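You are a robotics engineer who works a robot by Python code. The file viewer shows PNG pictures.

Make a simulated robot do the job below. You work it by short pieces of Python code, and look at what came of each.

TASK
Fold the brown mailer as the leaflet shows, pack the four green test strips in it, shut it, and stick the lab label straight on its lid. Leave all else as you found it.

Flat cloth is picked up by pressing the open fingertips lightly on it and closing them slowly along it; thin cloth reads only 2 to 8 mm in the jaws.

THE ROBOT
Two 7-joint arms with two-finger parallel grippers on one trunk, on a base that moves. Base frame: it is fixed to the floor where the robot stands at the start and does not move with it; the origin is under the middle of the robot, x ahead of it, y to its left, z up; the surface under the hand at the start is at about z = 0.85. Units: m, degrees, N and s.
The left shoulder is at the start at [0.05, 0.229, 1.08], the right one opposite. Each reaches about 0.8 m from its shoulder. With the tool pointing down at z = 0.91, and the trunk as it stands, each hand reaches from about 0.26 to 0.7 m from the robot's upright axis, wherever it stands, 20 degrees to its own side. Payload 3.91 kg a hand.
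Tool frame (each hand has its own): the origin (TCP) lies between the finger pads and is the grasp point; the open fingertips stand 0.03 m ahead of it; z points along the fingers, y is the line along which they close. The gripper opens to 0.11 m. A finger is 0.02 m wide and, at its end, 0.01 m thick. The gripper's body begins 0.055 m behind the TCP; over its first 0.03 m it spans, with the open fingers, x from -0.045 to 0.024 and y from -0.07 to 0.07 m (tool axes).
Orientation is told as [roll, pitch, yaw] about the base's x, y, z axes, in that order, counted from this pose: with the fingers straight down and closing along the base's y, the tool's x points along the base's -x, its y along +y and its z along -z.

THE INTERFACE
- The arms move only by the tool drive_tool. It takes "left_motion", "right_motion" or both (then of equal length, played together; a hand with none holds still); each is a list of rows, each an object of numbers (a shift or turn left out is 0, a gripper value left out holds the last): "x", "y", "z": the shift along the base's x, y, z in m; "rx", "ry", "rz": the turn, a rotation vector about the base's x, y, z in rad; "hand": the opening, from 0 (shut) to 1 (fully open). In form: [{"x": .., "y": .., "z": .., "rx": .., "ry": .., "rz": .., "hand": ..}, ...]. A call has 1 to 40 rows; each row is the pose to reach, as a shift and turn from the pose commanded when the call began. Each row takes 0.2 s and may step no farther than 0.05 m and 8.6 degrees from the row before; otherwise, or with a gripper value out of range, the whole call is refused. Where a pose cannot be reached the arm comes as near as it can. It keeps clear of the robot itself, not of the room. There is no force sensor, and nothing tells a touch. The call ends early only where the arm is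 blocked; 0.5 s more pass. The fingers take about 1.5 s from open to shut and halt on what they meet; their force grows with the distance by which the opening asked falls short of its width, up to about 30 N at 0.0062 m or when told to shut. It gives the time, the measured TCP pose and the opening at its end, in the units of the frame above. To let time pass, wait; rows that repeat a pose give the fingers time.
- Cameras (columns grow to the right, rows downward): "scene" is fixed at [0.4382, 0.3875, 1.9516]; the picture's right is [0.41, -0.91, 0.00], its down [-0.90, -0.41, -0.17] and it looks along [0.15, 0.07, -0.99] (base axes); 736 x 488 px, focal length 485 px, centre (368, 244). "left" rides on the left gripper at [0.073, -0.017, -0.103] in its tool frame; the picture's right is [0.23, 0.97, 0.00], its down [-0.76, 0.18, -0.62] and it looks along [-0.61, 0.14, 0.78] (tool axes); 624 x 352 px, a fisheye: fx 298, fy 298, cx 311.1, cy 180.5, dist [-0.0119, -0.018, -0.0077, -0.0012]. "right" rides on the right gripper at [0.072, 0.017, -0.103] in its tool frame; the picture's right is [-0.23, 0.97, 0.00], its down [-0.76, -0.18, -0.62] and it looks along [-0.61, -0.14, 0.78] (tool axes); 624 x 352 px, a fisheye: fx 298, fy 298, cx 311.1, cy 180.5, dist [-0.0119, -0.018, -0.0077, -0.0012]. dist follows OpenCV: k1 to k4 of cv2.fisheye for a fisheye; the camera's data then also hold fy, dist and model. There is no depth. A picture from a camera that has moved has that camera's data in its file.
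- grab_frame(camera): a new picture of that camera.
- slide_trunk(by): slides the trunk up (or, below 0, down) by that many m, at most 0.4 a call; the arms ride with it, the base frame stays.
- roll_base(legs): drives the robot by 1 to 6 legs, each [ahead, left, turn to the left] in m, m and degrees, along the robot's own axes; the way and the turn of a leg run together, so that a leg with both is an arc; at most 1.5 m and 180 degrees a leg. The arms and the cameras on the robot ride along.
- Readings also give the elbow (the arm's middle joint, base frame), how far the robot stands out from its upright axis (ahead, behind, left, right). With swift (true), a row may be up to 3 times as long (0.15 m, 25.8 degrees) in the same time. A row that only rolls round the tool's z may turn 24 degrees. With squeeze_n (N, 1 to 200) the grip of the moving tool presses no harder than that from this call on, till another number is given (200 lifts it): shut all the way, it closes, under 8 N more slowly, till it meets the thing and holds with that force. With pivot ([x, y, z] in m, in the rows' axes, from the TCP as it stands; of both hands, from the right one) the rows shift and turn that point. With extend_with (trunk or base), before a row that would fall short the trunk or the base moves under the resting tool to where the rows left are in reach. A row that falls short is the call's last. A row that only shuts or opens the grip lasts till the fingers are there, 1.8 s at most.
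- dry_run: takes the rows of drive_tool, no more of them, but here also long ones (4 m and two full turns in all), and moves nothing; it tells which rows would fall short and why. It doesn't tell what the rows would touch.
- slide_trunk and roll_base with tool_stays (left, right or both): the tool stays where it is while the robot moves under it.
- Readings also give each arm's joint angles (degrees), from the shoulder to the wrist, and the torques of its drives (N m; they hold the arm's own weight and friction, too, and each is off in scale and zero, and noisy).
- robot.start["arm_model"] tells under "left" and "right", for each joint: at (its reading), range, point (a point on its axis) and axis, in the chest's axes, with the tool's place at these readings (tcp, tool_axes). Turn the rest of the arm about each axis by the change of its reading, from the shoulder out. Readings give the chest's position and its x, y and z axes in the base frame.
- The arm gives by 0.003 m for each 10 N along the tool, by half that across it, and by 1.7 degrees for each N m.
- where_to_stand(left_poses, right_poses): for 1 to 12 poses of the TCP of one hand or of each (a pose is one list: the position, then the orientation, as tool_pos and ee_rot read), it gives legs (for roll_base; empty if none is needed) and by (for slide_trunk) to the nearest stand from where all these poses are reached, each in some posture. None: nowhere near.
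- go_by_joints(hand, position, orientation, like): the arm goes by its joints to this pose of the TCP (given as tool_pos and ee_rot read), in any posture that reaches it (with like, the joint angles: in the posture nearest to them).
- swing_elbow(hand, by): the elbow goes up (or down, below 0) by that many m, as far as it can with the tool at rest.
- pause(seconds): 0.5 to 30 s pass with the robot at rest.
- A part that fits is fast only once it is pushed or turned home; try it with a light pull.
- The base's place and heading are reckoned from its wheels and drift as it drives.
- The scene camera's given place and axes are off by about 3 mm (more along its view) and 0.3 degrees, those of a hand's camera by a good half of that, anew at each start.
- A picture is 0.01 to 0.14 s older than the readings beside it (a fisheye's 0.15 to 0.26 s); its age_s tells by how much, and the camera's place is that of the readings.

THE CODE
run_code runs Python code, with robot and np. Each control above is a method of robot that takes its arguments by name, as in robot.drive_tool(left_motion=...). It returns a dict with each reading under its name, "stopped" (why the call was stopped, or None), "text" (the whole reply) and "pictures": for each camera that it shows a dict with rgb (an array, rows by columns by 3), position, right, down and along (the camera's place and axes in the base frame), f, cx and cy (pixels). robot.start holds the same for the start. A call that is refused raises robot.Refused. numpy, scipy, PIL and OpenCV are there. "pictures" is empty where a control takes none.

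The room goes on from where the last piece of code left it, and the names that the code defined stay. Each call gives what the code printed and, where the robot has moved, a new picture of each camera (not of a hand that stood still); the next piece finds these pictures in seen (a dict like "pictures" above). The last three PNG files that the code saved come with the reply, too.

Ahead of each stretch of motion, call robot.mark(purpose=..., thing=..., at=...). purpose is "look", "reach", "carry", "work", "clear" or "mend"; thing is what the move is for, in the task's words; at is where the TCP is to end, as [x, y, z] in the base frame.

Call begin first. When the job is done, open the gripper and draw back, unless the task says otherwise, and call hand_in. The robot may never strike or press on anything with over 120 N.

Request:
begin()

```text
The code runs in /workdir/runs/start0.
time: 0.0
left_tool_pos: [0.2709, 0.3166, 1.1353]
left_ee_rot: [0.0, 0.0, 0.0]
left_opening: 0.1099
left_joint angles: [9.4, 120.1, 27.5, 119.6, -44.4, 102.9, -139.8]
left_joint torques: [4.79, 7.12, 4.04, -2.98, -0.06, 0.07, 0.06]
left_elbow: [0.0407, 0.4928, 1.2468]
right_tool_pos: [0.4156, 0.0198, 1.1105]
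right_ee_rot: [0.0, 0.0, -0.1]
right_opening: 0.1096
right_joint angles: [109.3, 7.2, -73.9, 79.6, -73.3, 110.8, -101.7]
right_joint torques: [14.06, 0.17, 8.13, -1.94, -0.07, 0.11, 0.39]
right_elbow: [0.341, -0.2508, 1.19]
trunk travel left (down, up): [-0.3, 0.203]
robot x, y, heading: [-0.0024, 0.0036, -0.0]
stands out: [0.461, 0.295, 0.567, 0.313]
chest position: [-0.0003, 0.0003, 1.0793]
chest axes: [[1.0, 0.0, 0.0], [0.0, 1.0, 0.0], [0.0, 0.0, 1.0]]
at 0 s; pictures: scene, right, left
```

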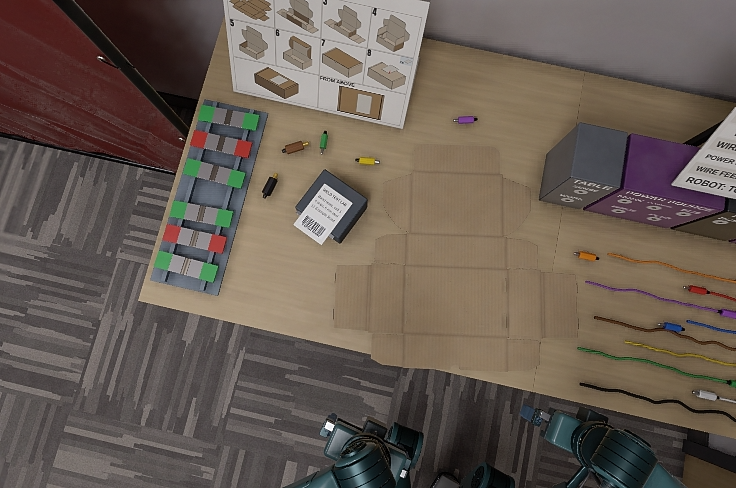

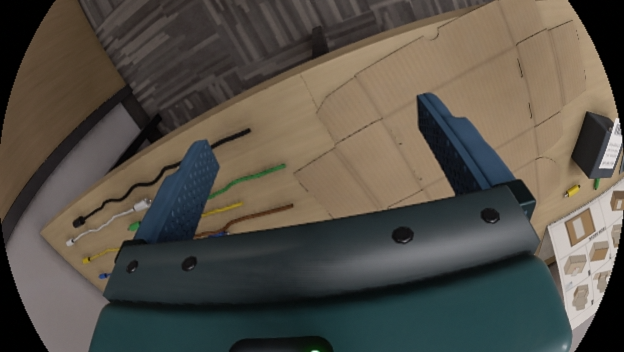

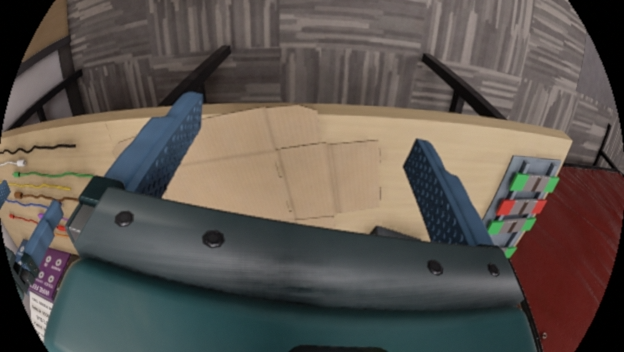

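```python
from PIL import Image
import cv2, json
print(robot.start.keys())
P=robot.start['pictures']
for k,v in P.items():
    print(k,{a:b for a,b in v.items() if a!='rgb'})
def crop(img,box,s,name):
    im=Image.fromarray(img).crop(box); im=im.resize((int(im.width*s),int(im.height*s)),Image.LANCZOS); im.save(name)
sc=P['scene']['rgb']
crop(sc,(210,0,440,135),6,'a.png')
crop(sc,(320,130,600,385),4.5,'b.png')
crop(sc,(130,90,390,310),5,'c.png')
print(robot.start['arm_model'])
print(robot.start['text'])
```

```text
dict_keys(['stopped', 'text', 'time', 'left_tool_pos', 'left_ee_rot', 'left_opening', 'left_joint angles', 'left_joint torques', 'left_elbow', 'right_tool_pos', 'right_ee_rot', 'right_opening', 'right_joint angles', 'right_joint torques', 'right_elbow', 'trunk travel left (down, up)', 'robot x, y, heading', 'stands out', 'chest position', 'chest axes', 'pictures', 'arm_model'])
scene {'position': array([0.4382, 0.3875, 1.9516]), 'right': array([ 0.4116, -0.9113,  0.    ]), 'down': array([-0.8984, -0.4058, -0.1677]), 'along': array([ 0.1528,  0.069 , -0.9858]), 'f': 484.9, 'cx': 368.0, 'cy': 244.0, 'age_s': 0.07}
right {'position': array([0.3436, 0.0371, 1.2108]), 'right': array([ 2.284e-01,  9.735e-01, -2.000e-04]), 'down': array([ 0.7615, -0.1786,  0.623 ]), 'along': array([ 0.6066, -0.1425, -0.7822]), 'f': 298.0, 'cx': 311.1, 'cy': 180.5, 'fy': 298.0, 'dist': array([-0.0119, -0.018 , -0.0077, -0.0012]), 'model': 'fisheye', 'age_s': 0.215}
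left {'position': array([0.1992, 0.2991, 1.2398]), 'right': array([-2.293e-01,  9.733e-01,  1.000e-04]), 'down': array([0.761 , 0.1792, 0.6235]), 'along': array([ 0.6069,  0.143 , -0.7818]), 'f': 298.0, 'cx': 311.1, 'cy': 180.5, 'fy': 298.0, 'dist': array([-0.0119, -0.018 , -0.0077, -0.0012]), 'model': 'fisheye', 'age_s': 0.234}
{'left': {'at': [9.41, 120.08, 27.49, 119.64, -44.4, 102.92, -139.75], 'range': [[-66.0, 170.0], [-23.0, 147.0], [-147.0, 147.0], [2.0, 144.0], [-164.0, 164.0], [-115.0, 115.0], [-172.0, 172.0]], 'point': [[0.05, 0.1646, 0.0], [0.05, 0.229, 0.0], [0.0424, 0.3095, 0.046], [0.0408, 0.4926, 0.1641], [0.1188, 0.445, 0.1995], [0.2707, 0.3167, 0.2452], [0.2707, 0.3167, 0.1902]], 'axis': [[0.0, -1.0, 0.0], [0.9865, 0.0, 0.1636], [0.082, -0.8653, -0.4944], [0.581, 0.4446, -0.6818], [-0.7444, 0.629, -0.2241], [0.6454, 0.7638, 0.0], [-0.0005, 0.0003, 1.0]], 'slides': [False, False, False, False, False, False, False], 'tcp': [0.2708, 0.3166, 0.0552], 'tool_axes': [[-1.0, -0.0009, -0.0005], [-0.0009, 1.0, -0.0003], [0.0005, -0.0003, -1.0]]}, 'right': {'at': [109.31, 7.17, -73.94, 79.64, -73.29, 110.77, -101.7], 'range': [[-66.0, 170.0], [-23.0, 147.0], [-147.0, 147.0], [2.0, 144.0], [-164.0, 164.0], [-115.0, 115.0], [-172.0, 172.0]], 'point': [[0.05, -0.1646, 0.0], [0.05, -0.229, 0.0], [0.1371, -0.2406, 0.0305], [0.3407, -0.2486, 0.1077], [0.3773, -0.1666, 0.1472], [0.416, 0.0201, 0.2195], [0.4159, 0.0202, 0.1645]], 'axis': [[0.0, -1.0, 0.0], [0.3307, 0.0, -0.9437], [0.9364, -0.1248, 0.3281], [-0.3504, -0.2745, 0.8955], [0.1897, 0.9155, 0.3548], [-0.9792, 0.2028, 0.0001], [-0.0001, 0.0002, -1.0]], 'slides': [False, False, False, False, False, False, False], 'tcp': [0.4159, 0.0202, 0.0295], 'tool_axes': [[-1.0, 0.0, 0.0001], [0.0, 1.0, 0.0002], [-0.0001, 0.0002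, -1.0]]}}
time: 0.0
left_tool_pos: [0.2709, 0.3166, 1.1353]
left_ee_rot: [0.0, 0.0, 0.0]
left_opening: 0.1099
left_joint angles: [9.4, 120.1, 27.5, 119.6, -44.4, 102.9, -139.8]
left_joint torques: [4.79, 7.12, 4.04, -2.98, -0.06, 0.07, 0.06]
left_elbow: [0.0407, 0.4928, 1.2468]
right_tool_pos: [0.4156, 0.0198, 1.1105]
right_ee_rot: [0.0, 0.0, -0.1]
right_opening: 0.1096
right_joint angles: [109.3, 7.2, -73.9, 79.6, -73.3, 110.8, -101.7]
right_joint torques: [14.06, 0.17, 8.13, -1.94, -0.07, 0.11, 0.39]
right_elbow: [0.341, -0.2508, 1.19]
trunk travel left (down, up): [-0.3, 0.203]
robot x, y, heading: [-0.0024, 0.0036, -0.0]
stands out: [0.461, 0.295, 0.567, 0.313]
chest position: [-0.0003, 0.0003, 1.0793]
chest axes: [[1.0, 0.0, 0.0], [0.0, 1.0, 0.0], [0.0, 0.0, 1.0]]
at 0 s; pictures: a.png, b.png, c.png
```

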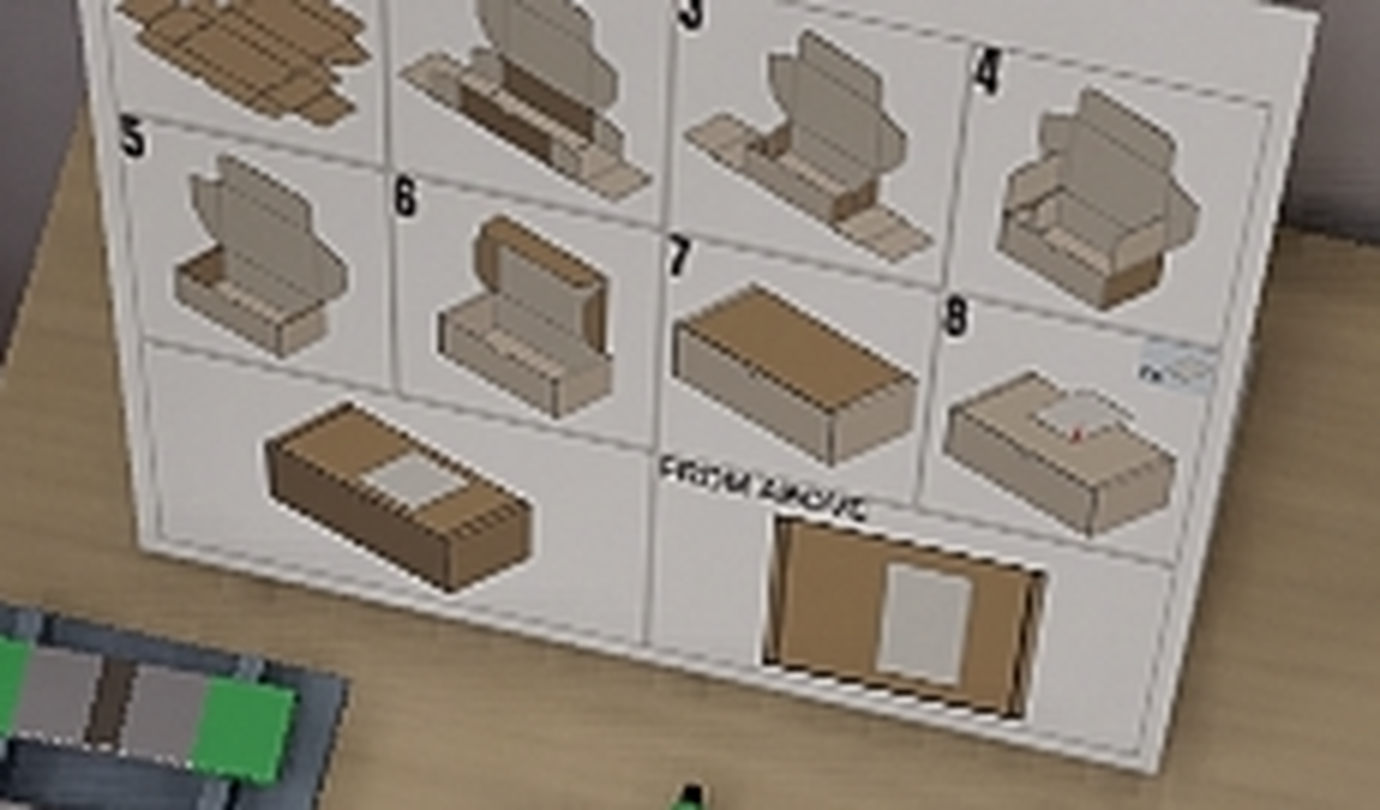

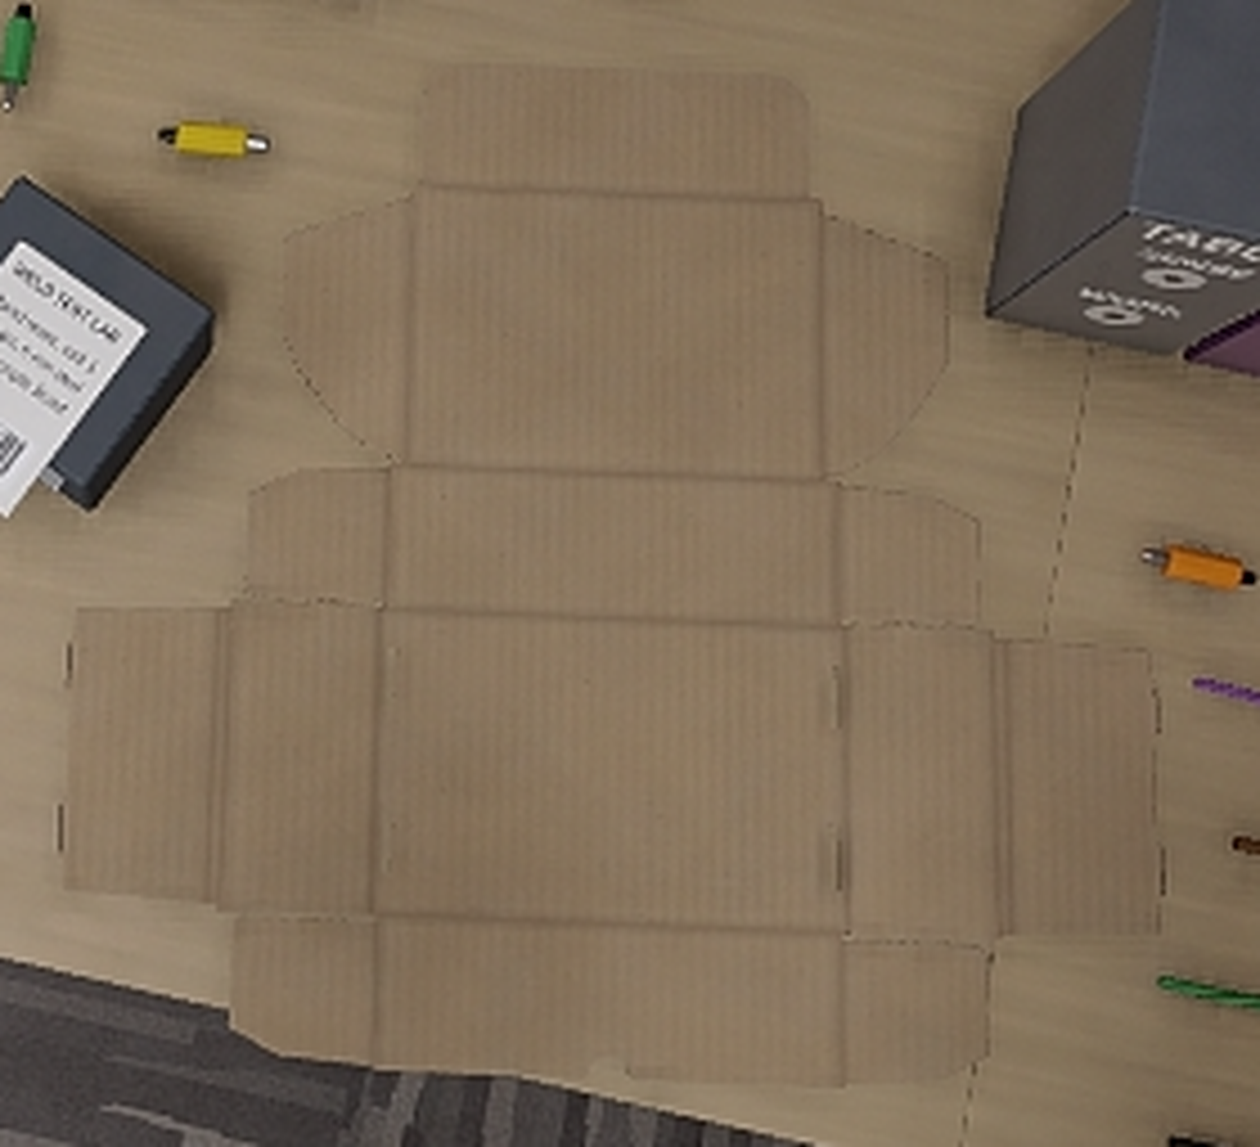

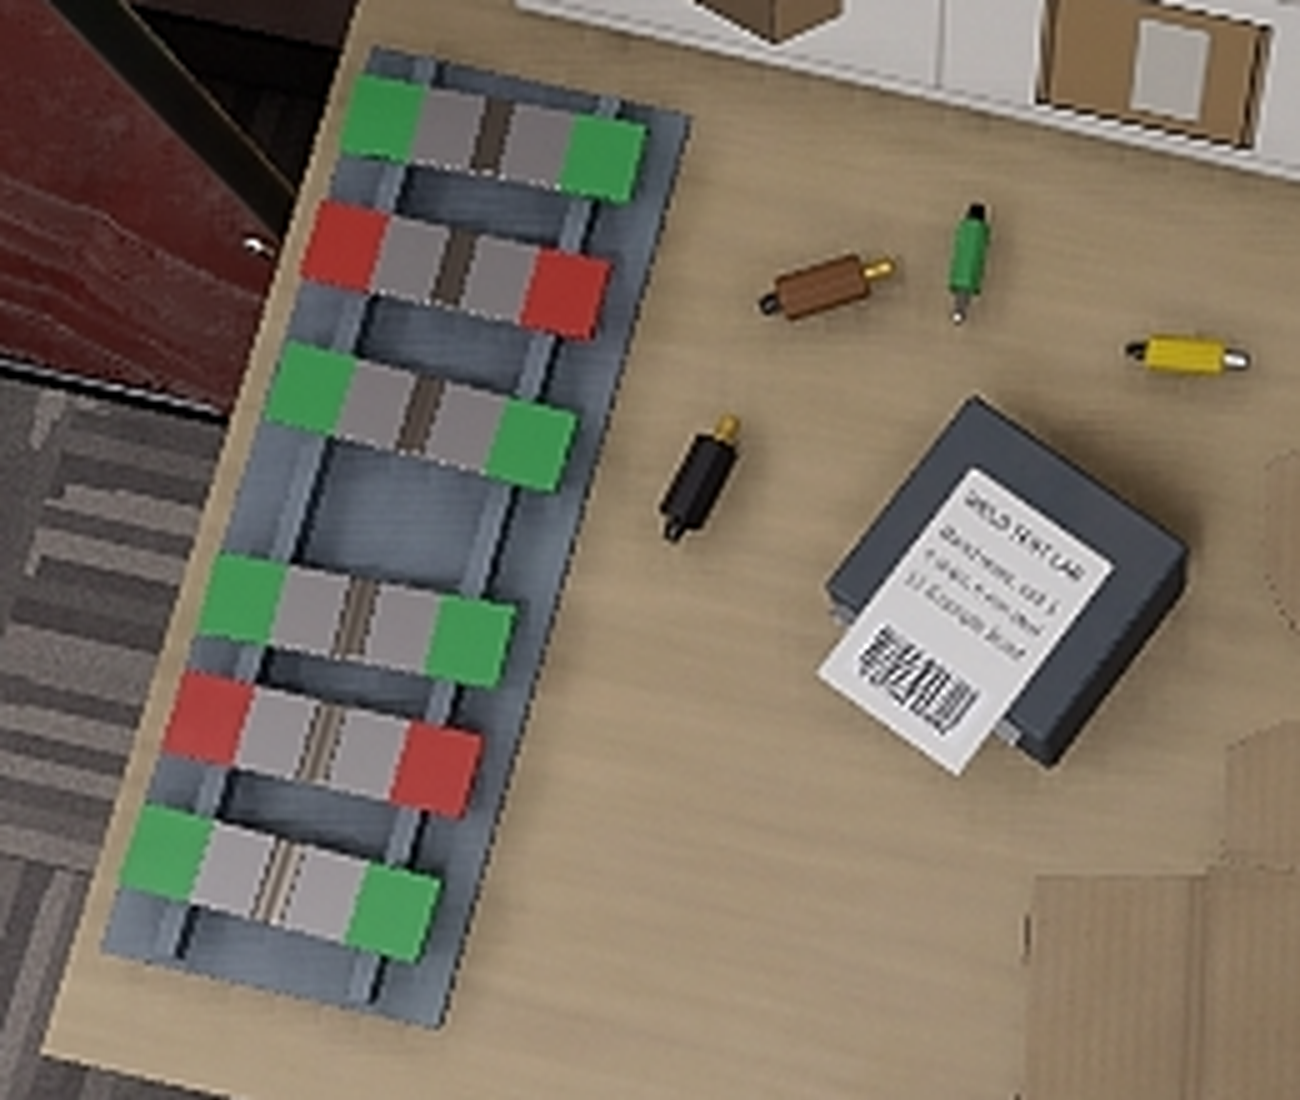

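```python
from scipy.spatial.transform import Rotation as Rot
from PIL import ImageDraw
def camR(c): return np.array([c['right'],c['down'],c['along']],float)
def proj(c,P):
    P=np.asarray(P,float); q=(P-c['position'])@camR(c).T
    if c.get('model')=='fisheye':
        r=np.hypot(q[...,0],q[...,1]); th=np.arctan2(r,q[...,2]); k=c['dist']
        td=th*(1+k[0]*th**2+k[1]*th**4+k[2]*th**6+k[3]*th**8)
        s=td/np.maximum(r,1e-9)
        u=c['cx']+c['f']*q[...,0]*s; v=c['cy']+c['fy']*q[...,1]*s
        bad=th>1.35
        u=np.where(bad,-1e4,u); v=np.where(bad,-1e4,v)
        return np.stack([u,v],-1)
    return np.stack([c['cx']+c['f']*q[...,0]/q[...,2],c['cy']+c['f']*q[...,1]/q[...,2]],-1)
def ray(c,uv):
    u,v=uv
    x=(u-c['cx'])/c['f']; y=(v-c['cy'])/c.get('fy',c['f'])
    if c.get('model')=='fisheye':
        td=np.hypot(x,y); k=c['dist']; th=td
        for _ in range(30):
            f=th*(1+k[0]*th**2+k[1]*th**4+k[2]*th**6+k[3]*th**8)-td
            d=1+3*k[0]*th**2+5*k[1]*th**4+7*k[2]*th**6+9*k[3]*th**8
            th-=f/d
        s=np.sin(th)/max(td,1e-9); d=np.array([x*s,y*s,np.cos(th)])
    else: d=np.array([x,y,1.])
    d=d@camR(c); return d/np.linalg.norm(d)
def onz(c,uv,z):
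    d=ray(c,uv); return c['position']+d*(z-c['position'][2])/d[2]
def tri(obs):
    A=np.zeros((3,3)); b=np.zeros(3)
    for c,uv in obs:
        d=ray(c,uv); M=np.eye(3)-np.outer(d,d); A+=M; b+=M@c['position']
    p=np.linalg.solve(A,b)
    return p,[float(np.linalg.norm(proj(c,p)-np.array(uv))) for c,uv in obs]
def avg(cam,n=8):
    ims=[]
    for i in range(n):
        r=robot.grab_frame(camera=cam); c=r['pictures'][cam]; ims.append(c['rgb'].astype(np.float32))
    c=dict(c); c['rgb']=np.clip(np.mean(ims,0),0,255).astype(np.uint8); return c
def ortho(c,x0,x1,y0,y1,z,ppm,name,grid=0.05):
    # up = +x, left=+y
    H=int((x1-x0)*ppm); W=int((y1-y0)*ppm)
    X,Y=np.meshgrid(x1-np.arange(H)/ppm,y1-np.arange(W)/ppm,indexing='ij')
    uv=proj(c,np.stack([X,Y,np.full_like(X,z)],-1)).astype(np.float32)
    im=cv2.remap(c['rgb'],uv[...,0]-0.5,uv[...,1]-0.5,cv2.INTER_CUBIC)
    im=Image.fromarray(im); d=ImageDraw.Draw(im)
    if grid:
        for x in np.arange(np.ceil(x0/grid)*grid,x1,grid):
            d.text((2,(x1-x)*ppm-5),'%.2f'%x,fill=(255,255,0))
            for y in np.arange(np.ceil(y0/grid)*grid,y1,grid):
                u,v=(y1-y)*ppm,(x1-x)*ppm; d.line([u-3,v,u+3,v],fill=(0,0,255)); d.line([u,v-3,u,v+3],fill=(0,0,255))
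        for y in np.arange(np.ceil(y0/grid)*grid,y1,grid): d.text(((y1-y)*ppm-10,2),'%.2f'%y,fill=(255,255,0))
    if name: im.save(name)
    return im
S0=avg('scene',12)
L0=avg('left',6); R0=avg('right',6)
ortho(S0,0.25,1.2,-0.35,1.05,0.85,1000,'a.png')
crop(S0['rgb'],(210,0,440,135),6,'b.png')
crop(R0['rgb'],(500,150,624,352),6,'c.png')
print(robot.grab_frame(camera='scene')['text'])
```

```text
taken
at 0 s; pictures: a.png, b.png, c.png
```

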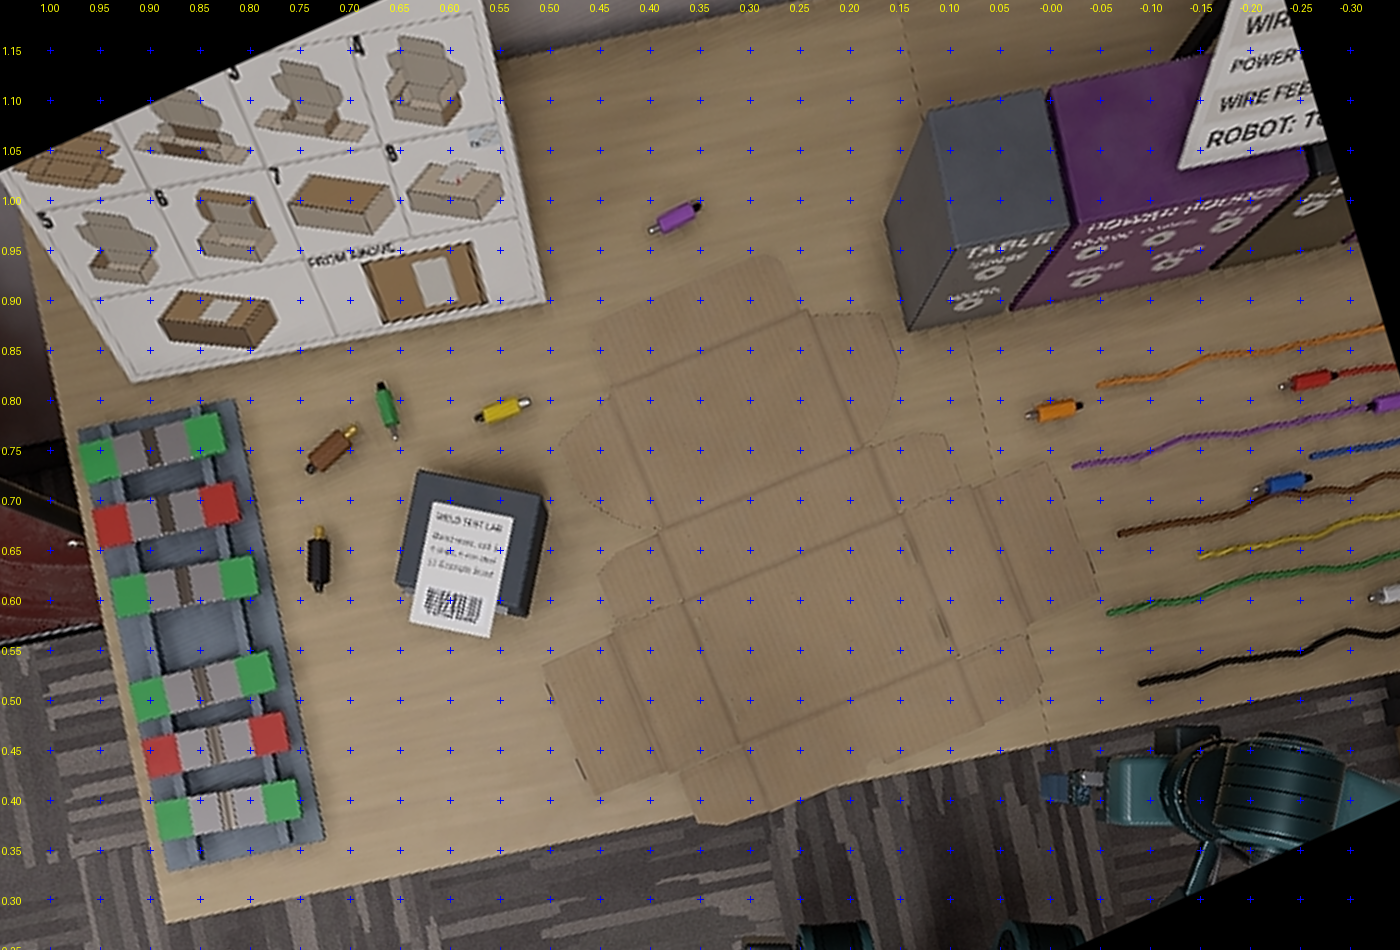

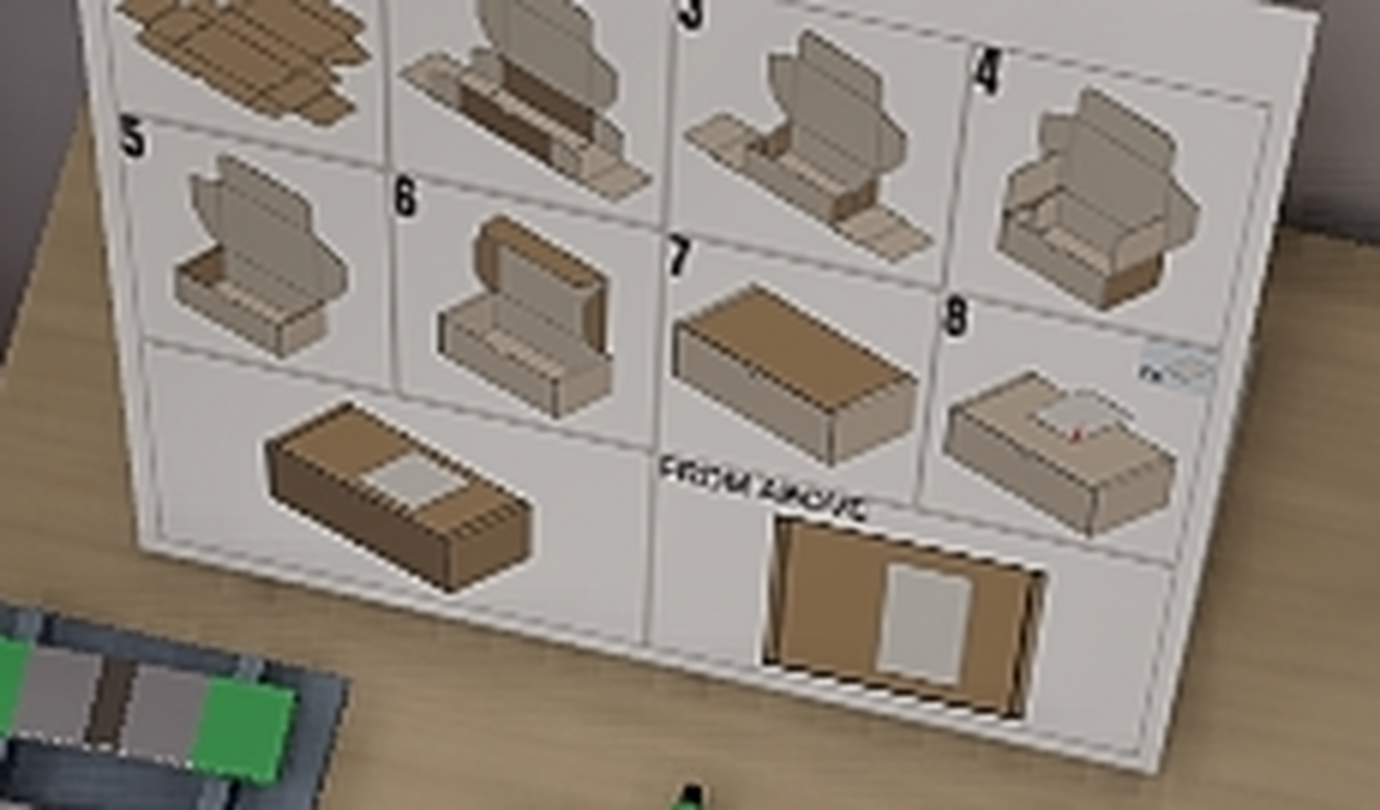

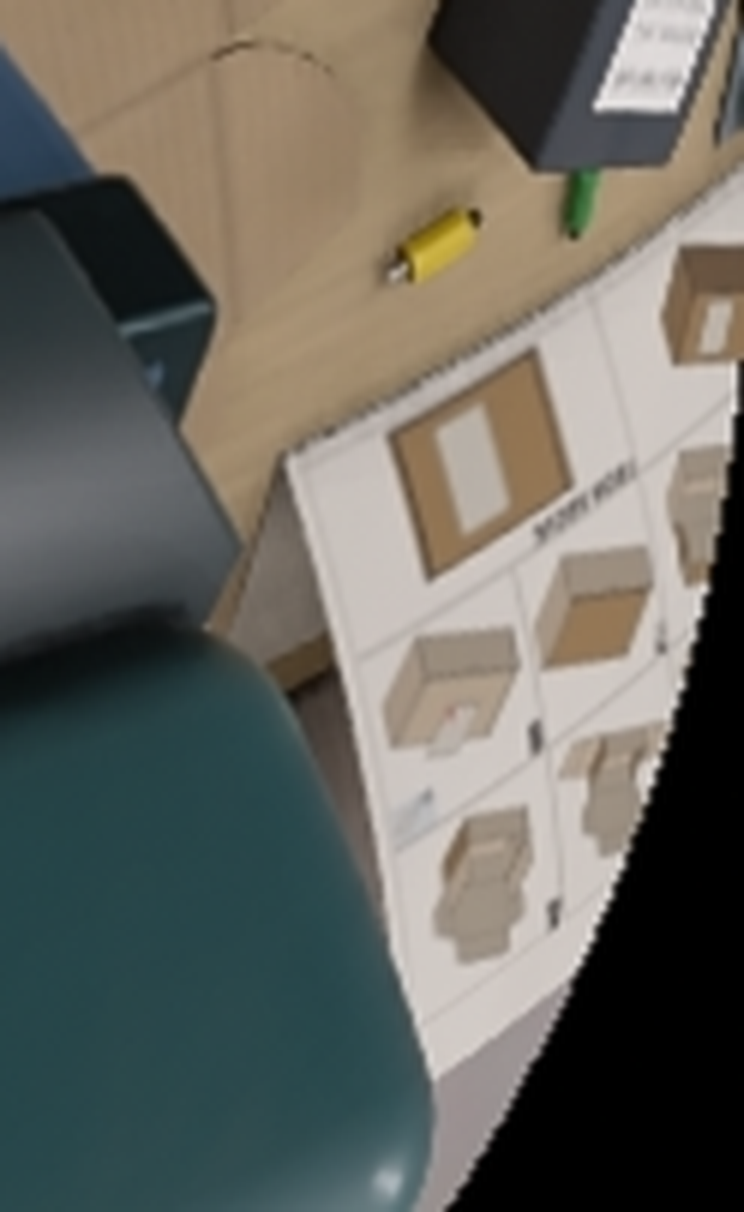

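```python
crop(L0['rgb'],(150,85,410,235),6,'a.png')
crop(R0['rgb'],(280,0,624,230),4.5,'b.png')
ortho(S0,0.35,0.98,-0.08,0.55,0.853,2000,'c.png',grid=0.05)
```

```text
at 0 s; pictures: a.png, b.png, c.png
```

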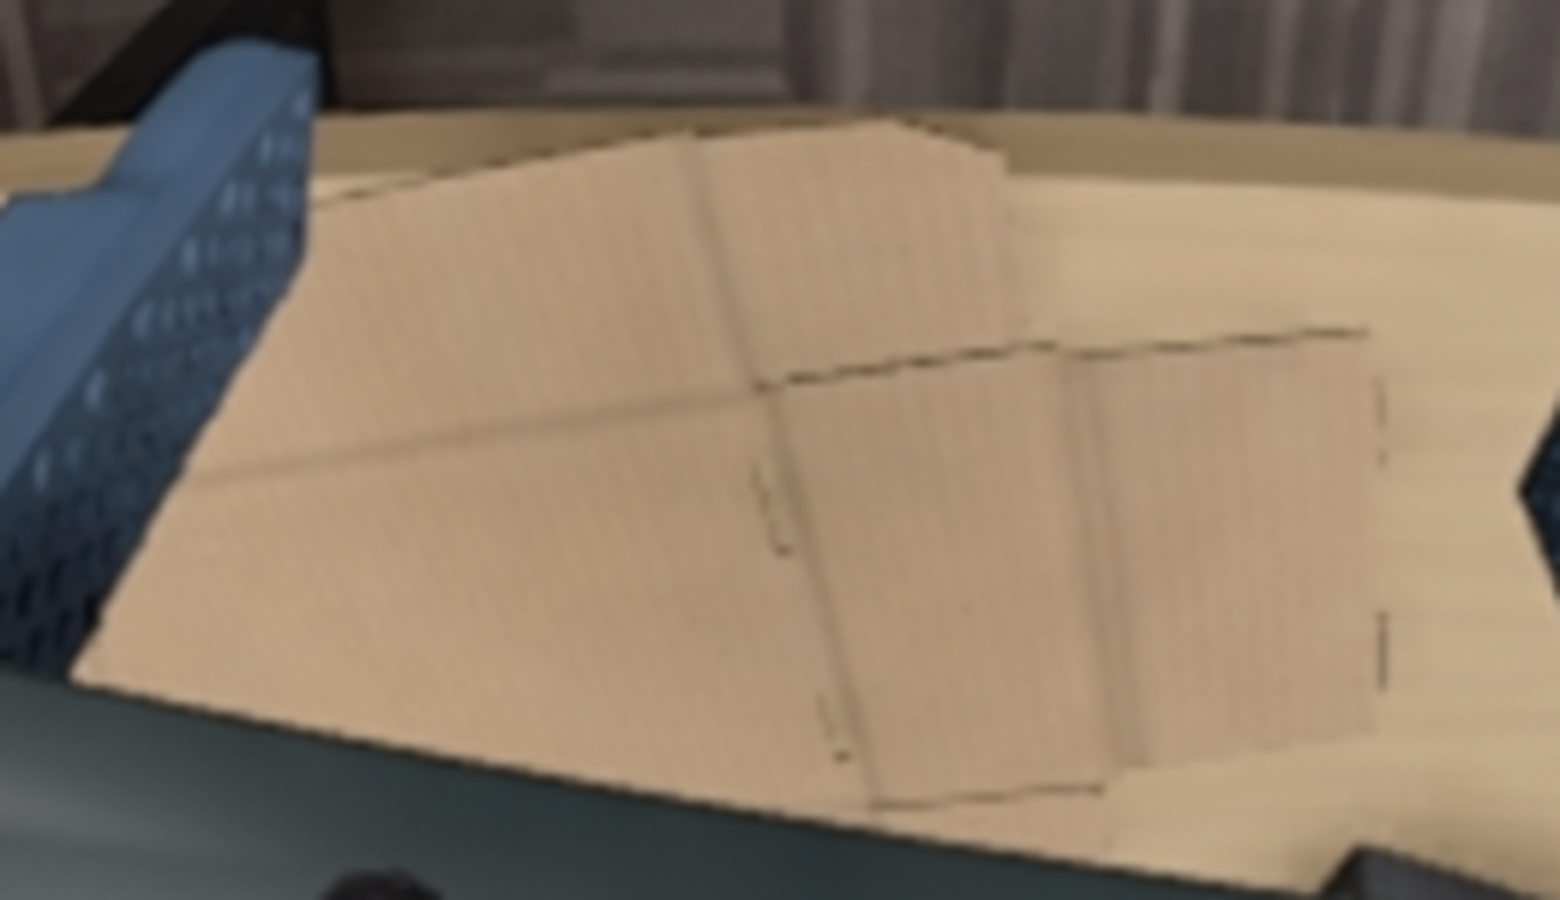

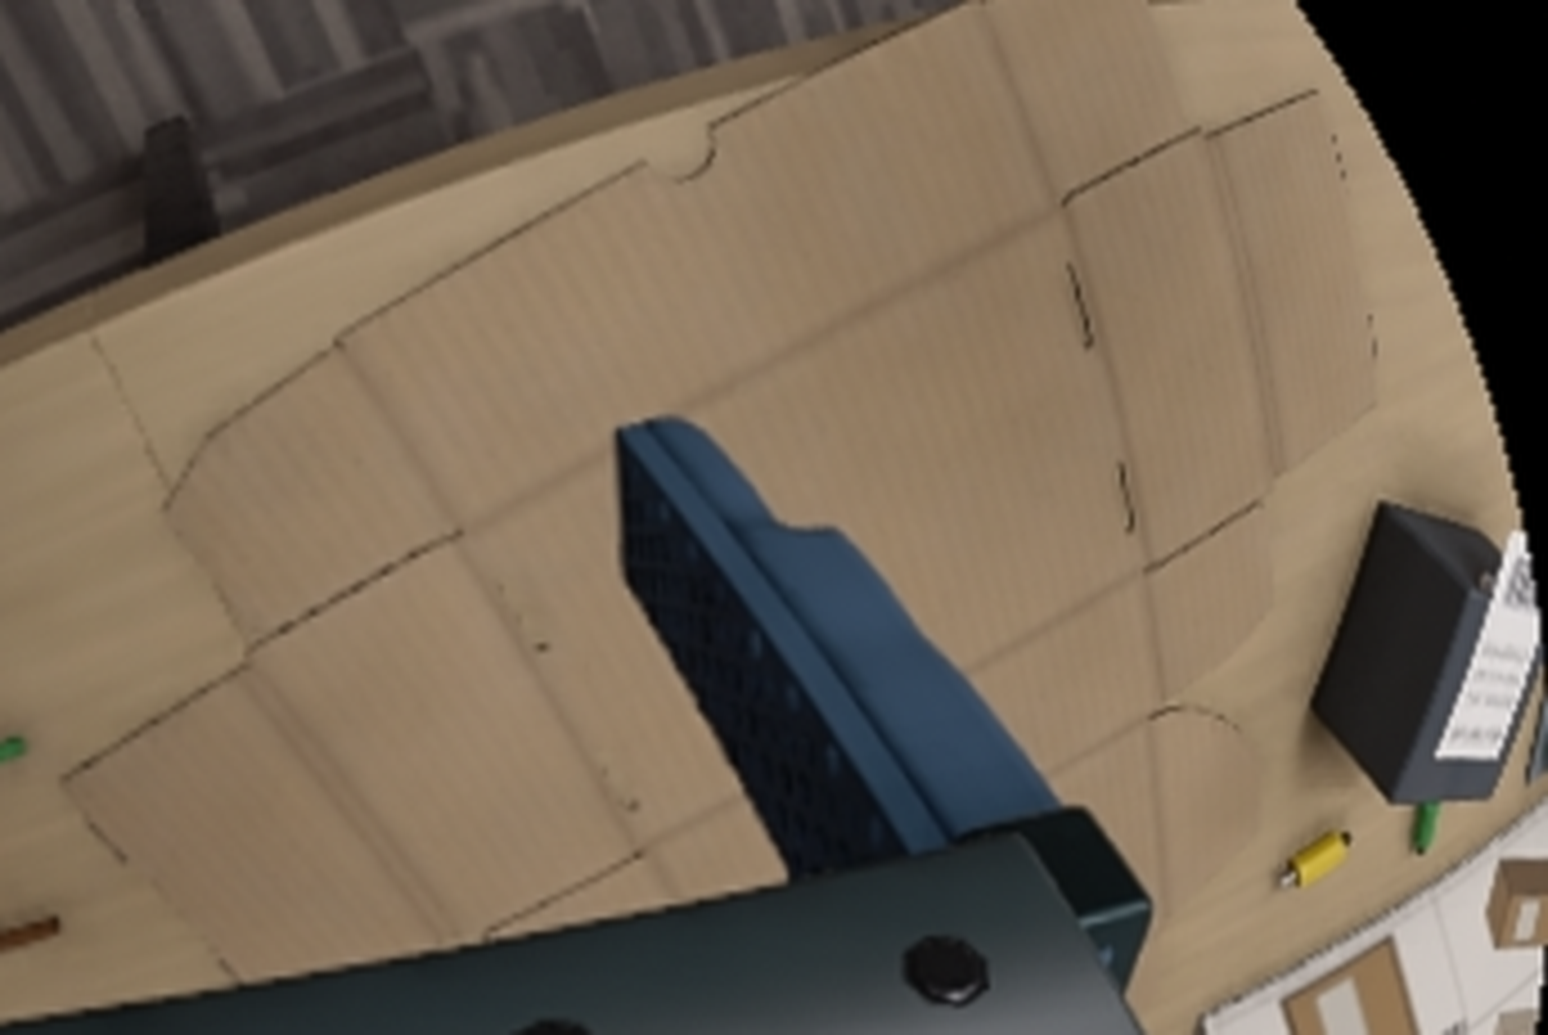

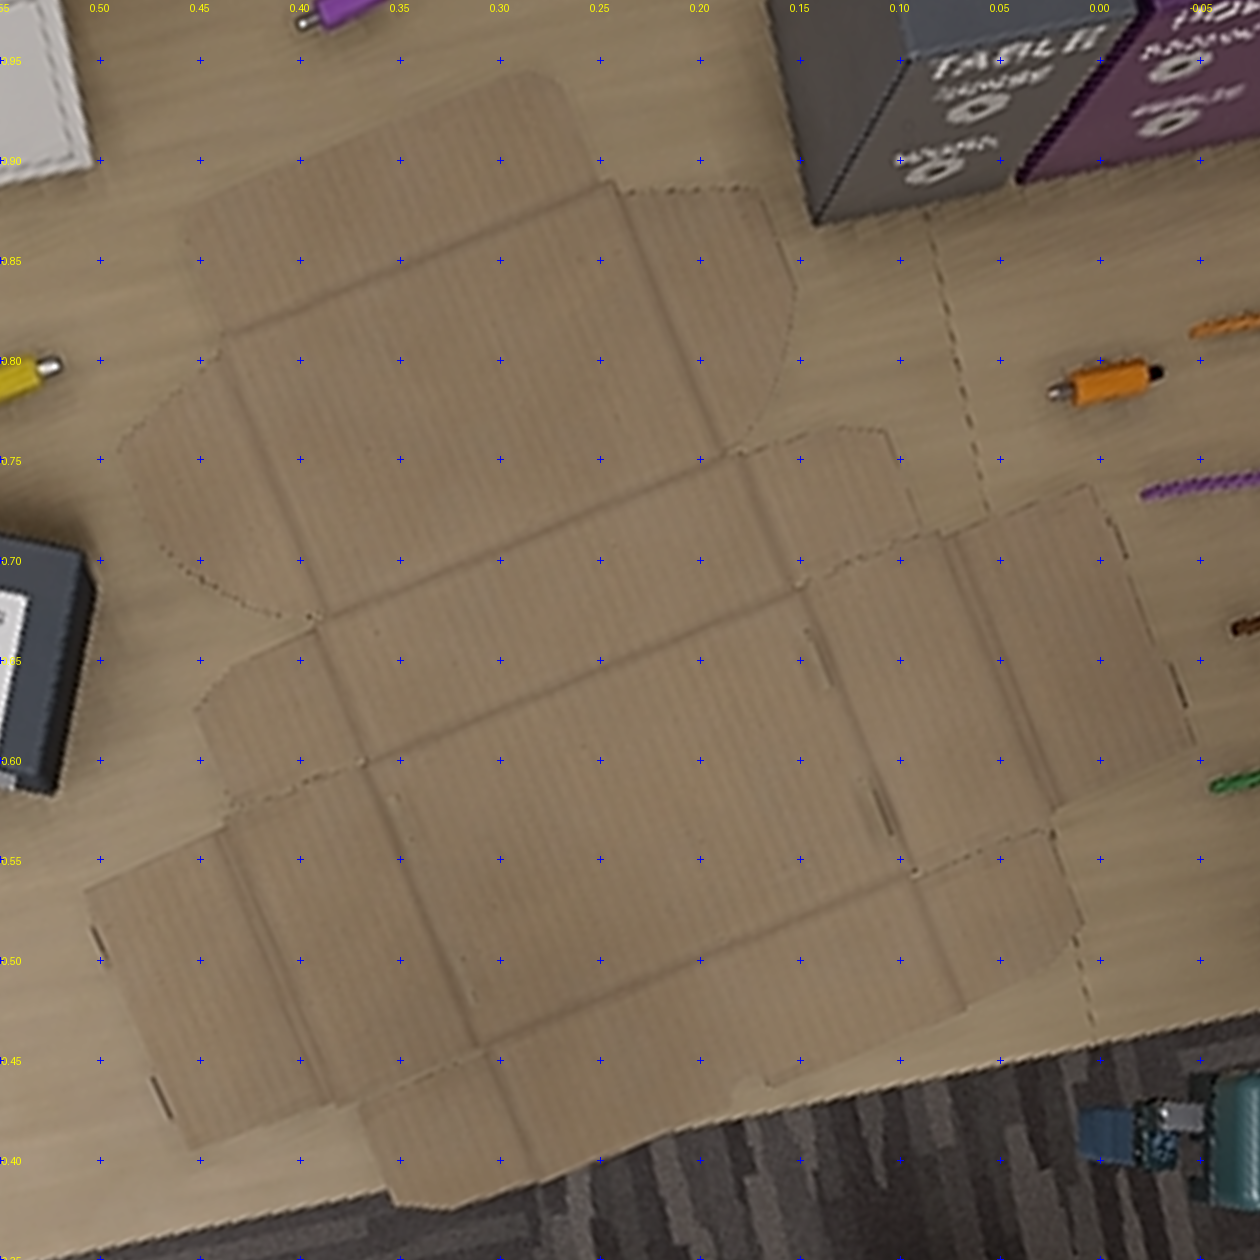

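```python
np.set_printoptions(precision=4,suppress=True,linewidth=150)
def so(u,v): return (S0,proj(S0,[0.98-v/2000,0.55-u/2000,0.853]))
def lo(u,v): return (L0,(150+u/6,85+v/6))
def ro(u,v): return (R0,(280+u/4.5,v/4.5))
pts={
'FL':[so(480,1047),lo(762,388),ro(1064,204)],
'BL':[so(364,763),lo(872,806),ro(1146,572)],
'FR':[so(915,875),ro(463,533)],
'BR':[so(801,586),ro(642,853)],
'LiF':[so(190,1149),lo(1368,332),ro(1317,92)],
'LiB':[so(85,890),lo(1378,730),ro(1375,405)],
'LoF':[so(335,1103),lo(1058,345),ro(1200,129)],
'RiF':[so(1197,745),ro(62,778)],
'RoF':[so(1055,815),ro(247,665)],
'FwR':[so(966,1007),ro(337,344)],
'FwL':[so(536,1183),lo(688,135)],
'earFR':[so(1084,920),ro(164,508)],
'notchR':[so(765,1086),ro(645,162)],
'seam':[so(1094,1032),ro(92,338)],
}
T={}
for k,o in pts.items():
    T[k],e=tri(o); print(k,T[k],np.round(e,1))
```

```text
FL [0.4543 0.3077 0.85  ] [1.4 2.  1.5]
BL [0.5988 0.3656 0.8496] [1.  1.5 0.6]
FR [0.5423 0.0917 0.8472] [0.4 0.7]
BR [0.6878 0.1488 0.8474] [0.3 0.4]
LiF [0.4027 0.455  0.8476] [1.2 0.8 1.2]
LiB [0.5345 0.5084 0.848 ] [0.4 0.1 0.5]
LoF [0.4264 0.3802 0.8454] [1.4 2.1 1.5]
RiF [ 0.6092 -0.053   0.8414] [0.  0.1]
RoF [0.5739 0.0192 0.847 ] [0.6 0.9]
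FwR [0.4765 0.0638 0.8407] [0.3 0.4]
FwL [0.3883 0.2779 0.8457] [1.5 2.3]
earFR [0.5208 0.0024 0.8346] [0.4 0.7]
notchR [0.4364 0.1641 0.8348] [0.3 0.4]
seam [ 0.4643 -0.0062  0.8255] [0.2 0.4]
at 0 s; pictures: none, as the robot has not moved
```

```python
def frame(cx,cy,deg,z=0.85):
    a=np.radians(deg); M=np.eye(4); M[:3,:3]=Rot.from_euler('z',a).as_matrix(); M[:3,3]=[cx,cy,z]; return M
def tf(M,p): return np.asarray(p,float)@M[:3,:3].T+M[:3,3]
def orthoF(c,F,x0,x1,y0,y1,z,ppm,name=None,grid=0.02,enh=1.0):
    H=int((x1-x0)*ppm); W=int((y1-y0)*ppm)
    X,Y=np.meshgrid(x1-np.arange(H)/ppm,y1-np.arange(W)/ppm,indexing='ij')
    uv=proj(c,tf(F,np.stack([X,Y,np.full_like(X,z)],-1))).astype(np.float32)
    im=cv2.remap(c['rgb'],uv[...,0]-0.5,uv[...,1]-0.5,cv2.INTER_CUBIC)
    if enh!=1:
        m=np.median(im.reshape(-1,3),0); im=np.clip((im-m)*enh+m,0,255).astype(np.uint8)
    im=Image.fromarray(im); d=ImageDraw.Draw(im)
    if grid:
        for x in np.arange(np.ceil(x0/grid)*grid,x1,grid):
            d.text((2,(x1-x)*ppm-5),'%.2f'%x,fill=(255,255,0))
            for y in np.arange(np.ceil(y0/grid)*grid,y1,grid):
                u,v=(y1-y)*ppm,(x1-x)*ppm; d.line([u-2,v,u+2,v],fill=(0,0,255)); d.line([u,v-2,u,v+2],fill=(0,0,255))
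        for y in np.arange(np.ceil(y0/grid)*grid,y1,grid): d.text(((y1-y)*ppm-10,2),'%.2f'%y,fill=(255,255,0))
    if name: im.save(name)
    return im
F0=frame(0.572,0.229,21.8)
orthoF(S0,F0,-0.18,0.40,-0.3,0.3,0.002,2500,'a.png',enh=2.5)
crop(S0['rgb'],(270,380,736,488),3.4,'b.png')
crop(L0['rgb'],(0,0,624,352),2.5,'c.png')
for uv in [(228,48),(160,103),(425,57),(500,118),(458,85),(453,112)]:
    print(uv,onz(L0,uv,0.02))
print(onz(R0,(318,30),0.02),onz(R0,(322,55),0.02))
```

```text
(228, 48) [0.5377 0.023  0.02  ]
(160, 103) [ 0.849  -0.2934  0.02  ]
(425, 57) [0.3714 0.8437 0.02  ]
(500, 118) [0.5135 1.3868 0.02  ]
(458, 85) [0.4392 1.055  0.02  ]
(453, 112) [0.5765 1.0929 0.02  ]
[0.5431 0.0177 0.02  ] [0.6498 0.01   0.02  ]
at 0 s; pictures: a.png, b.png, c.png
```

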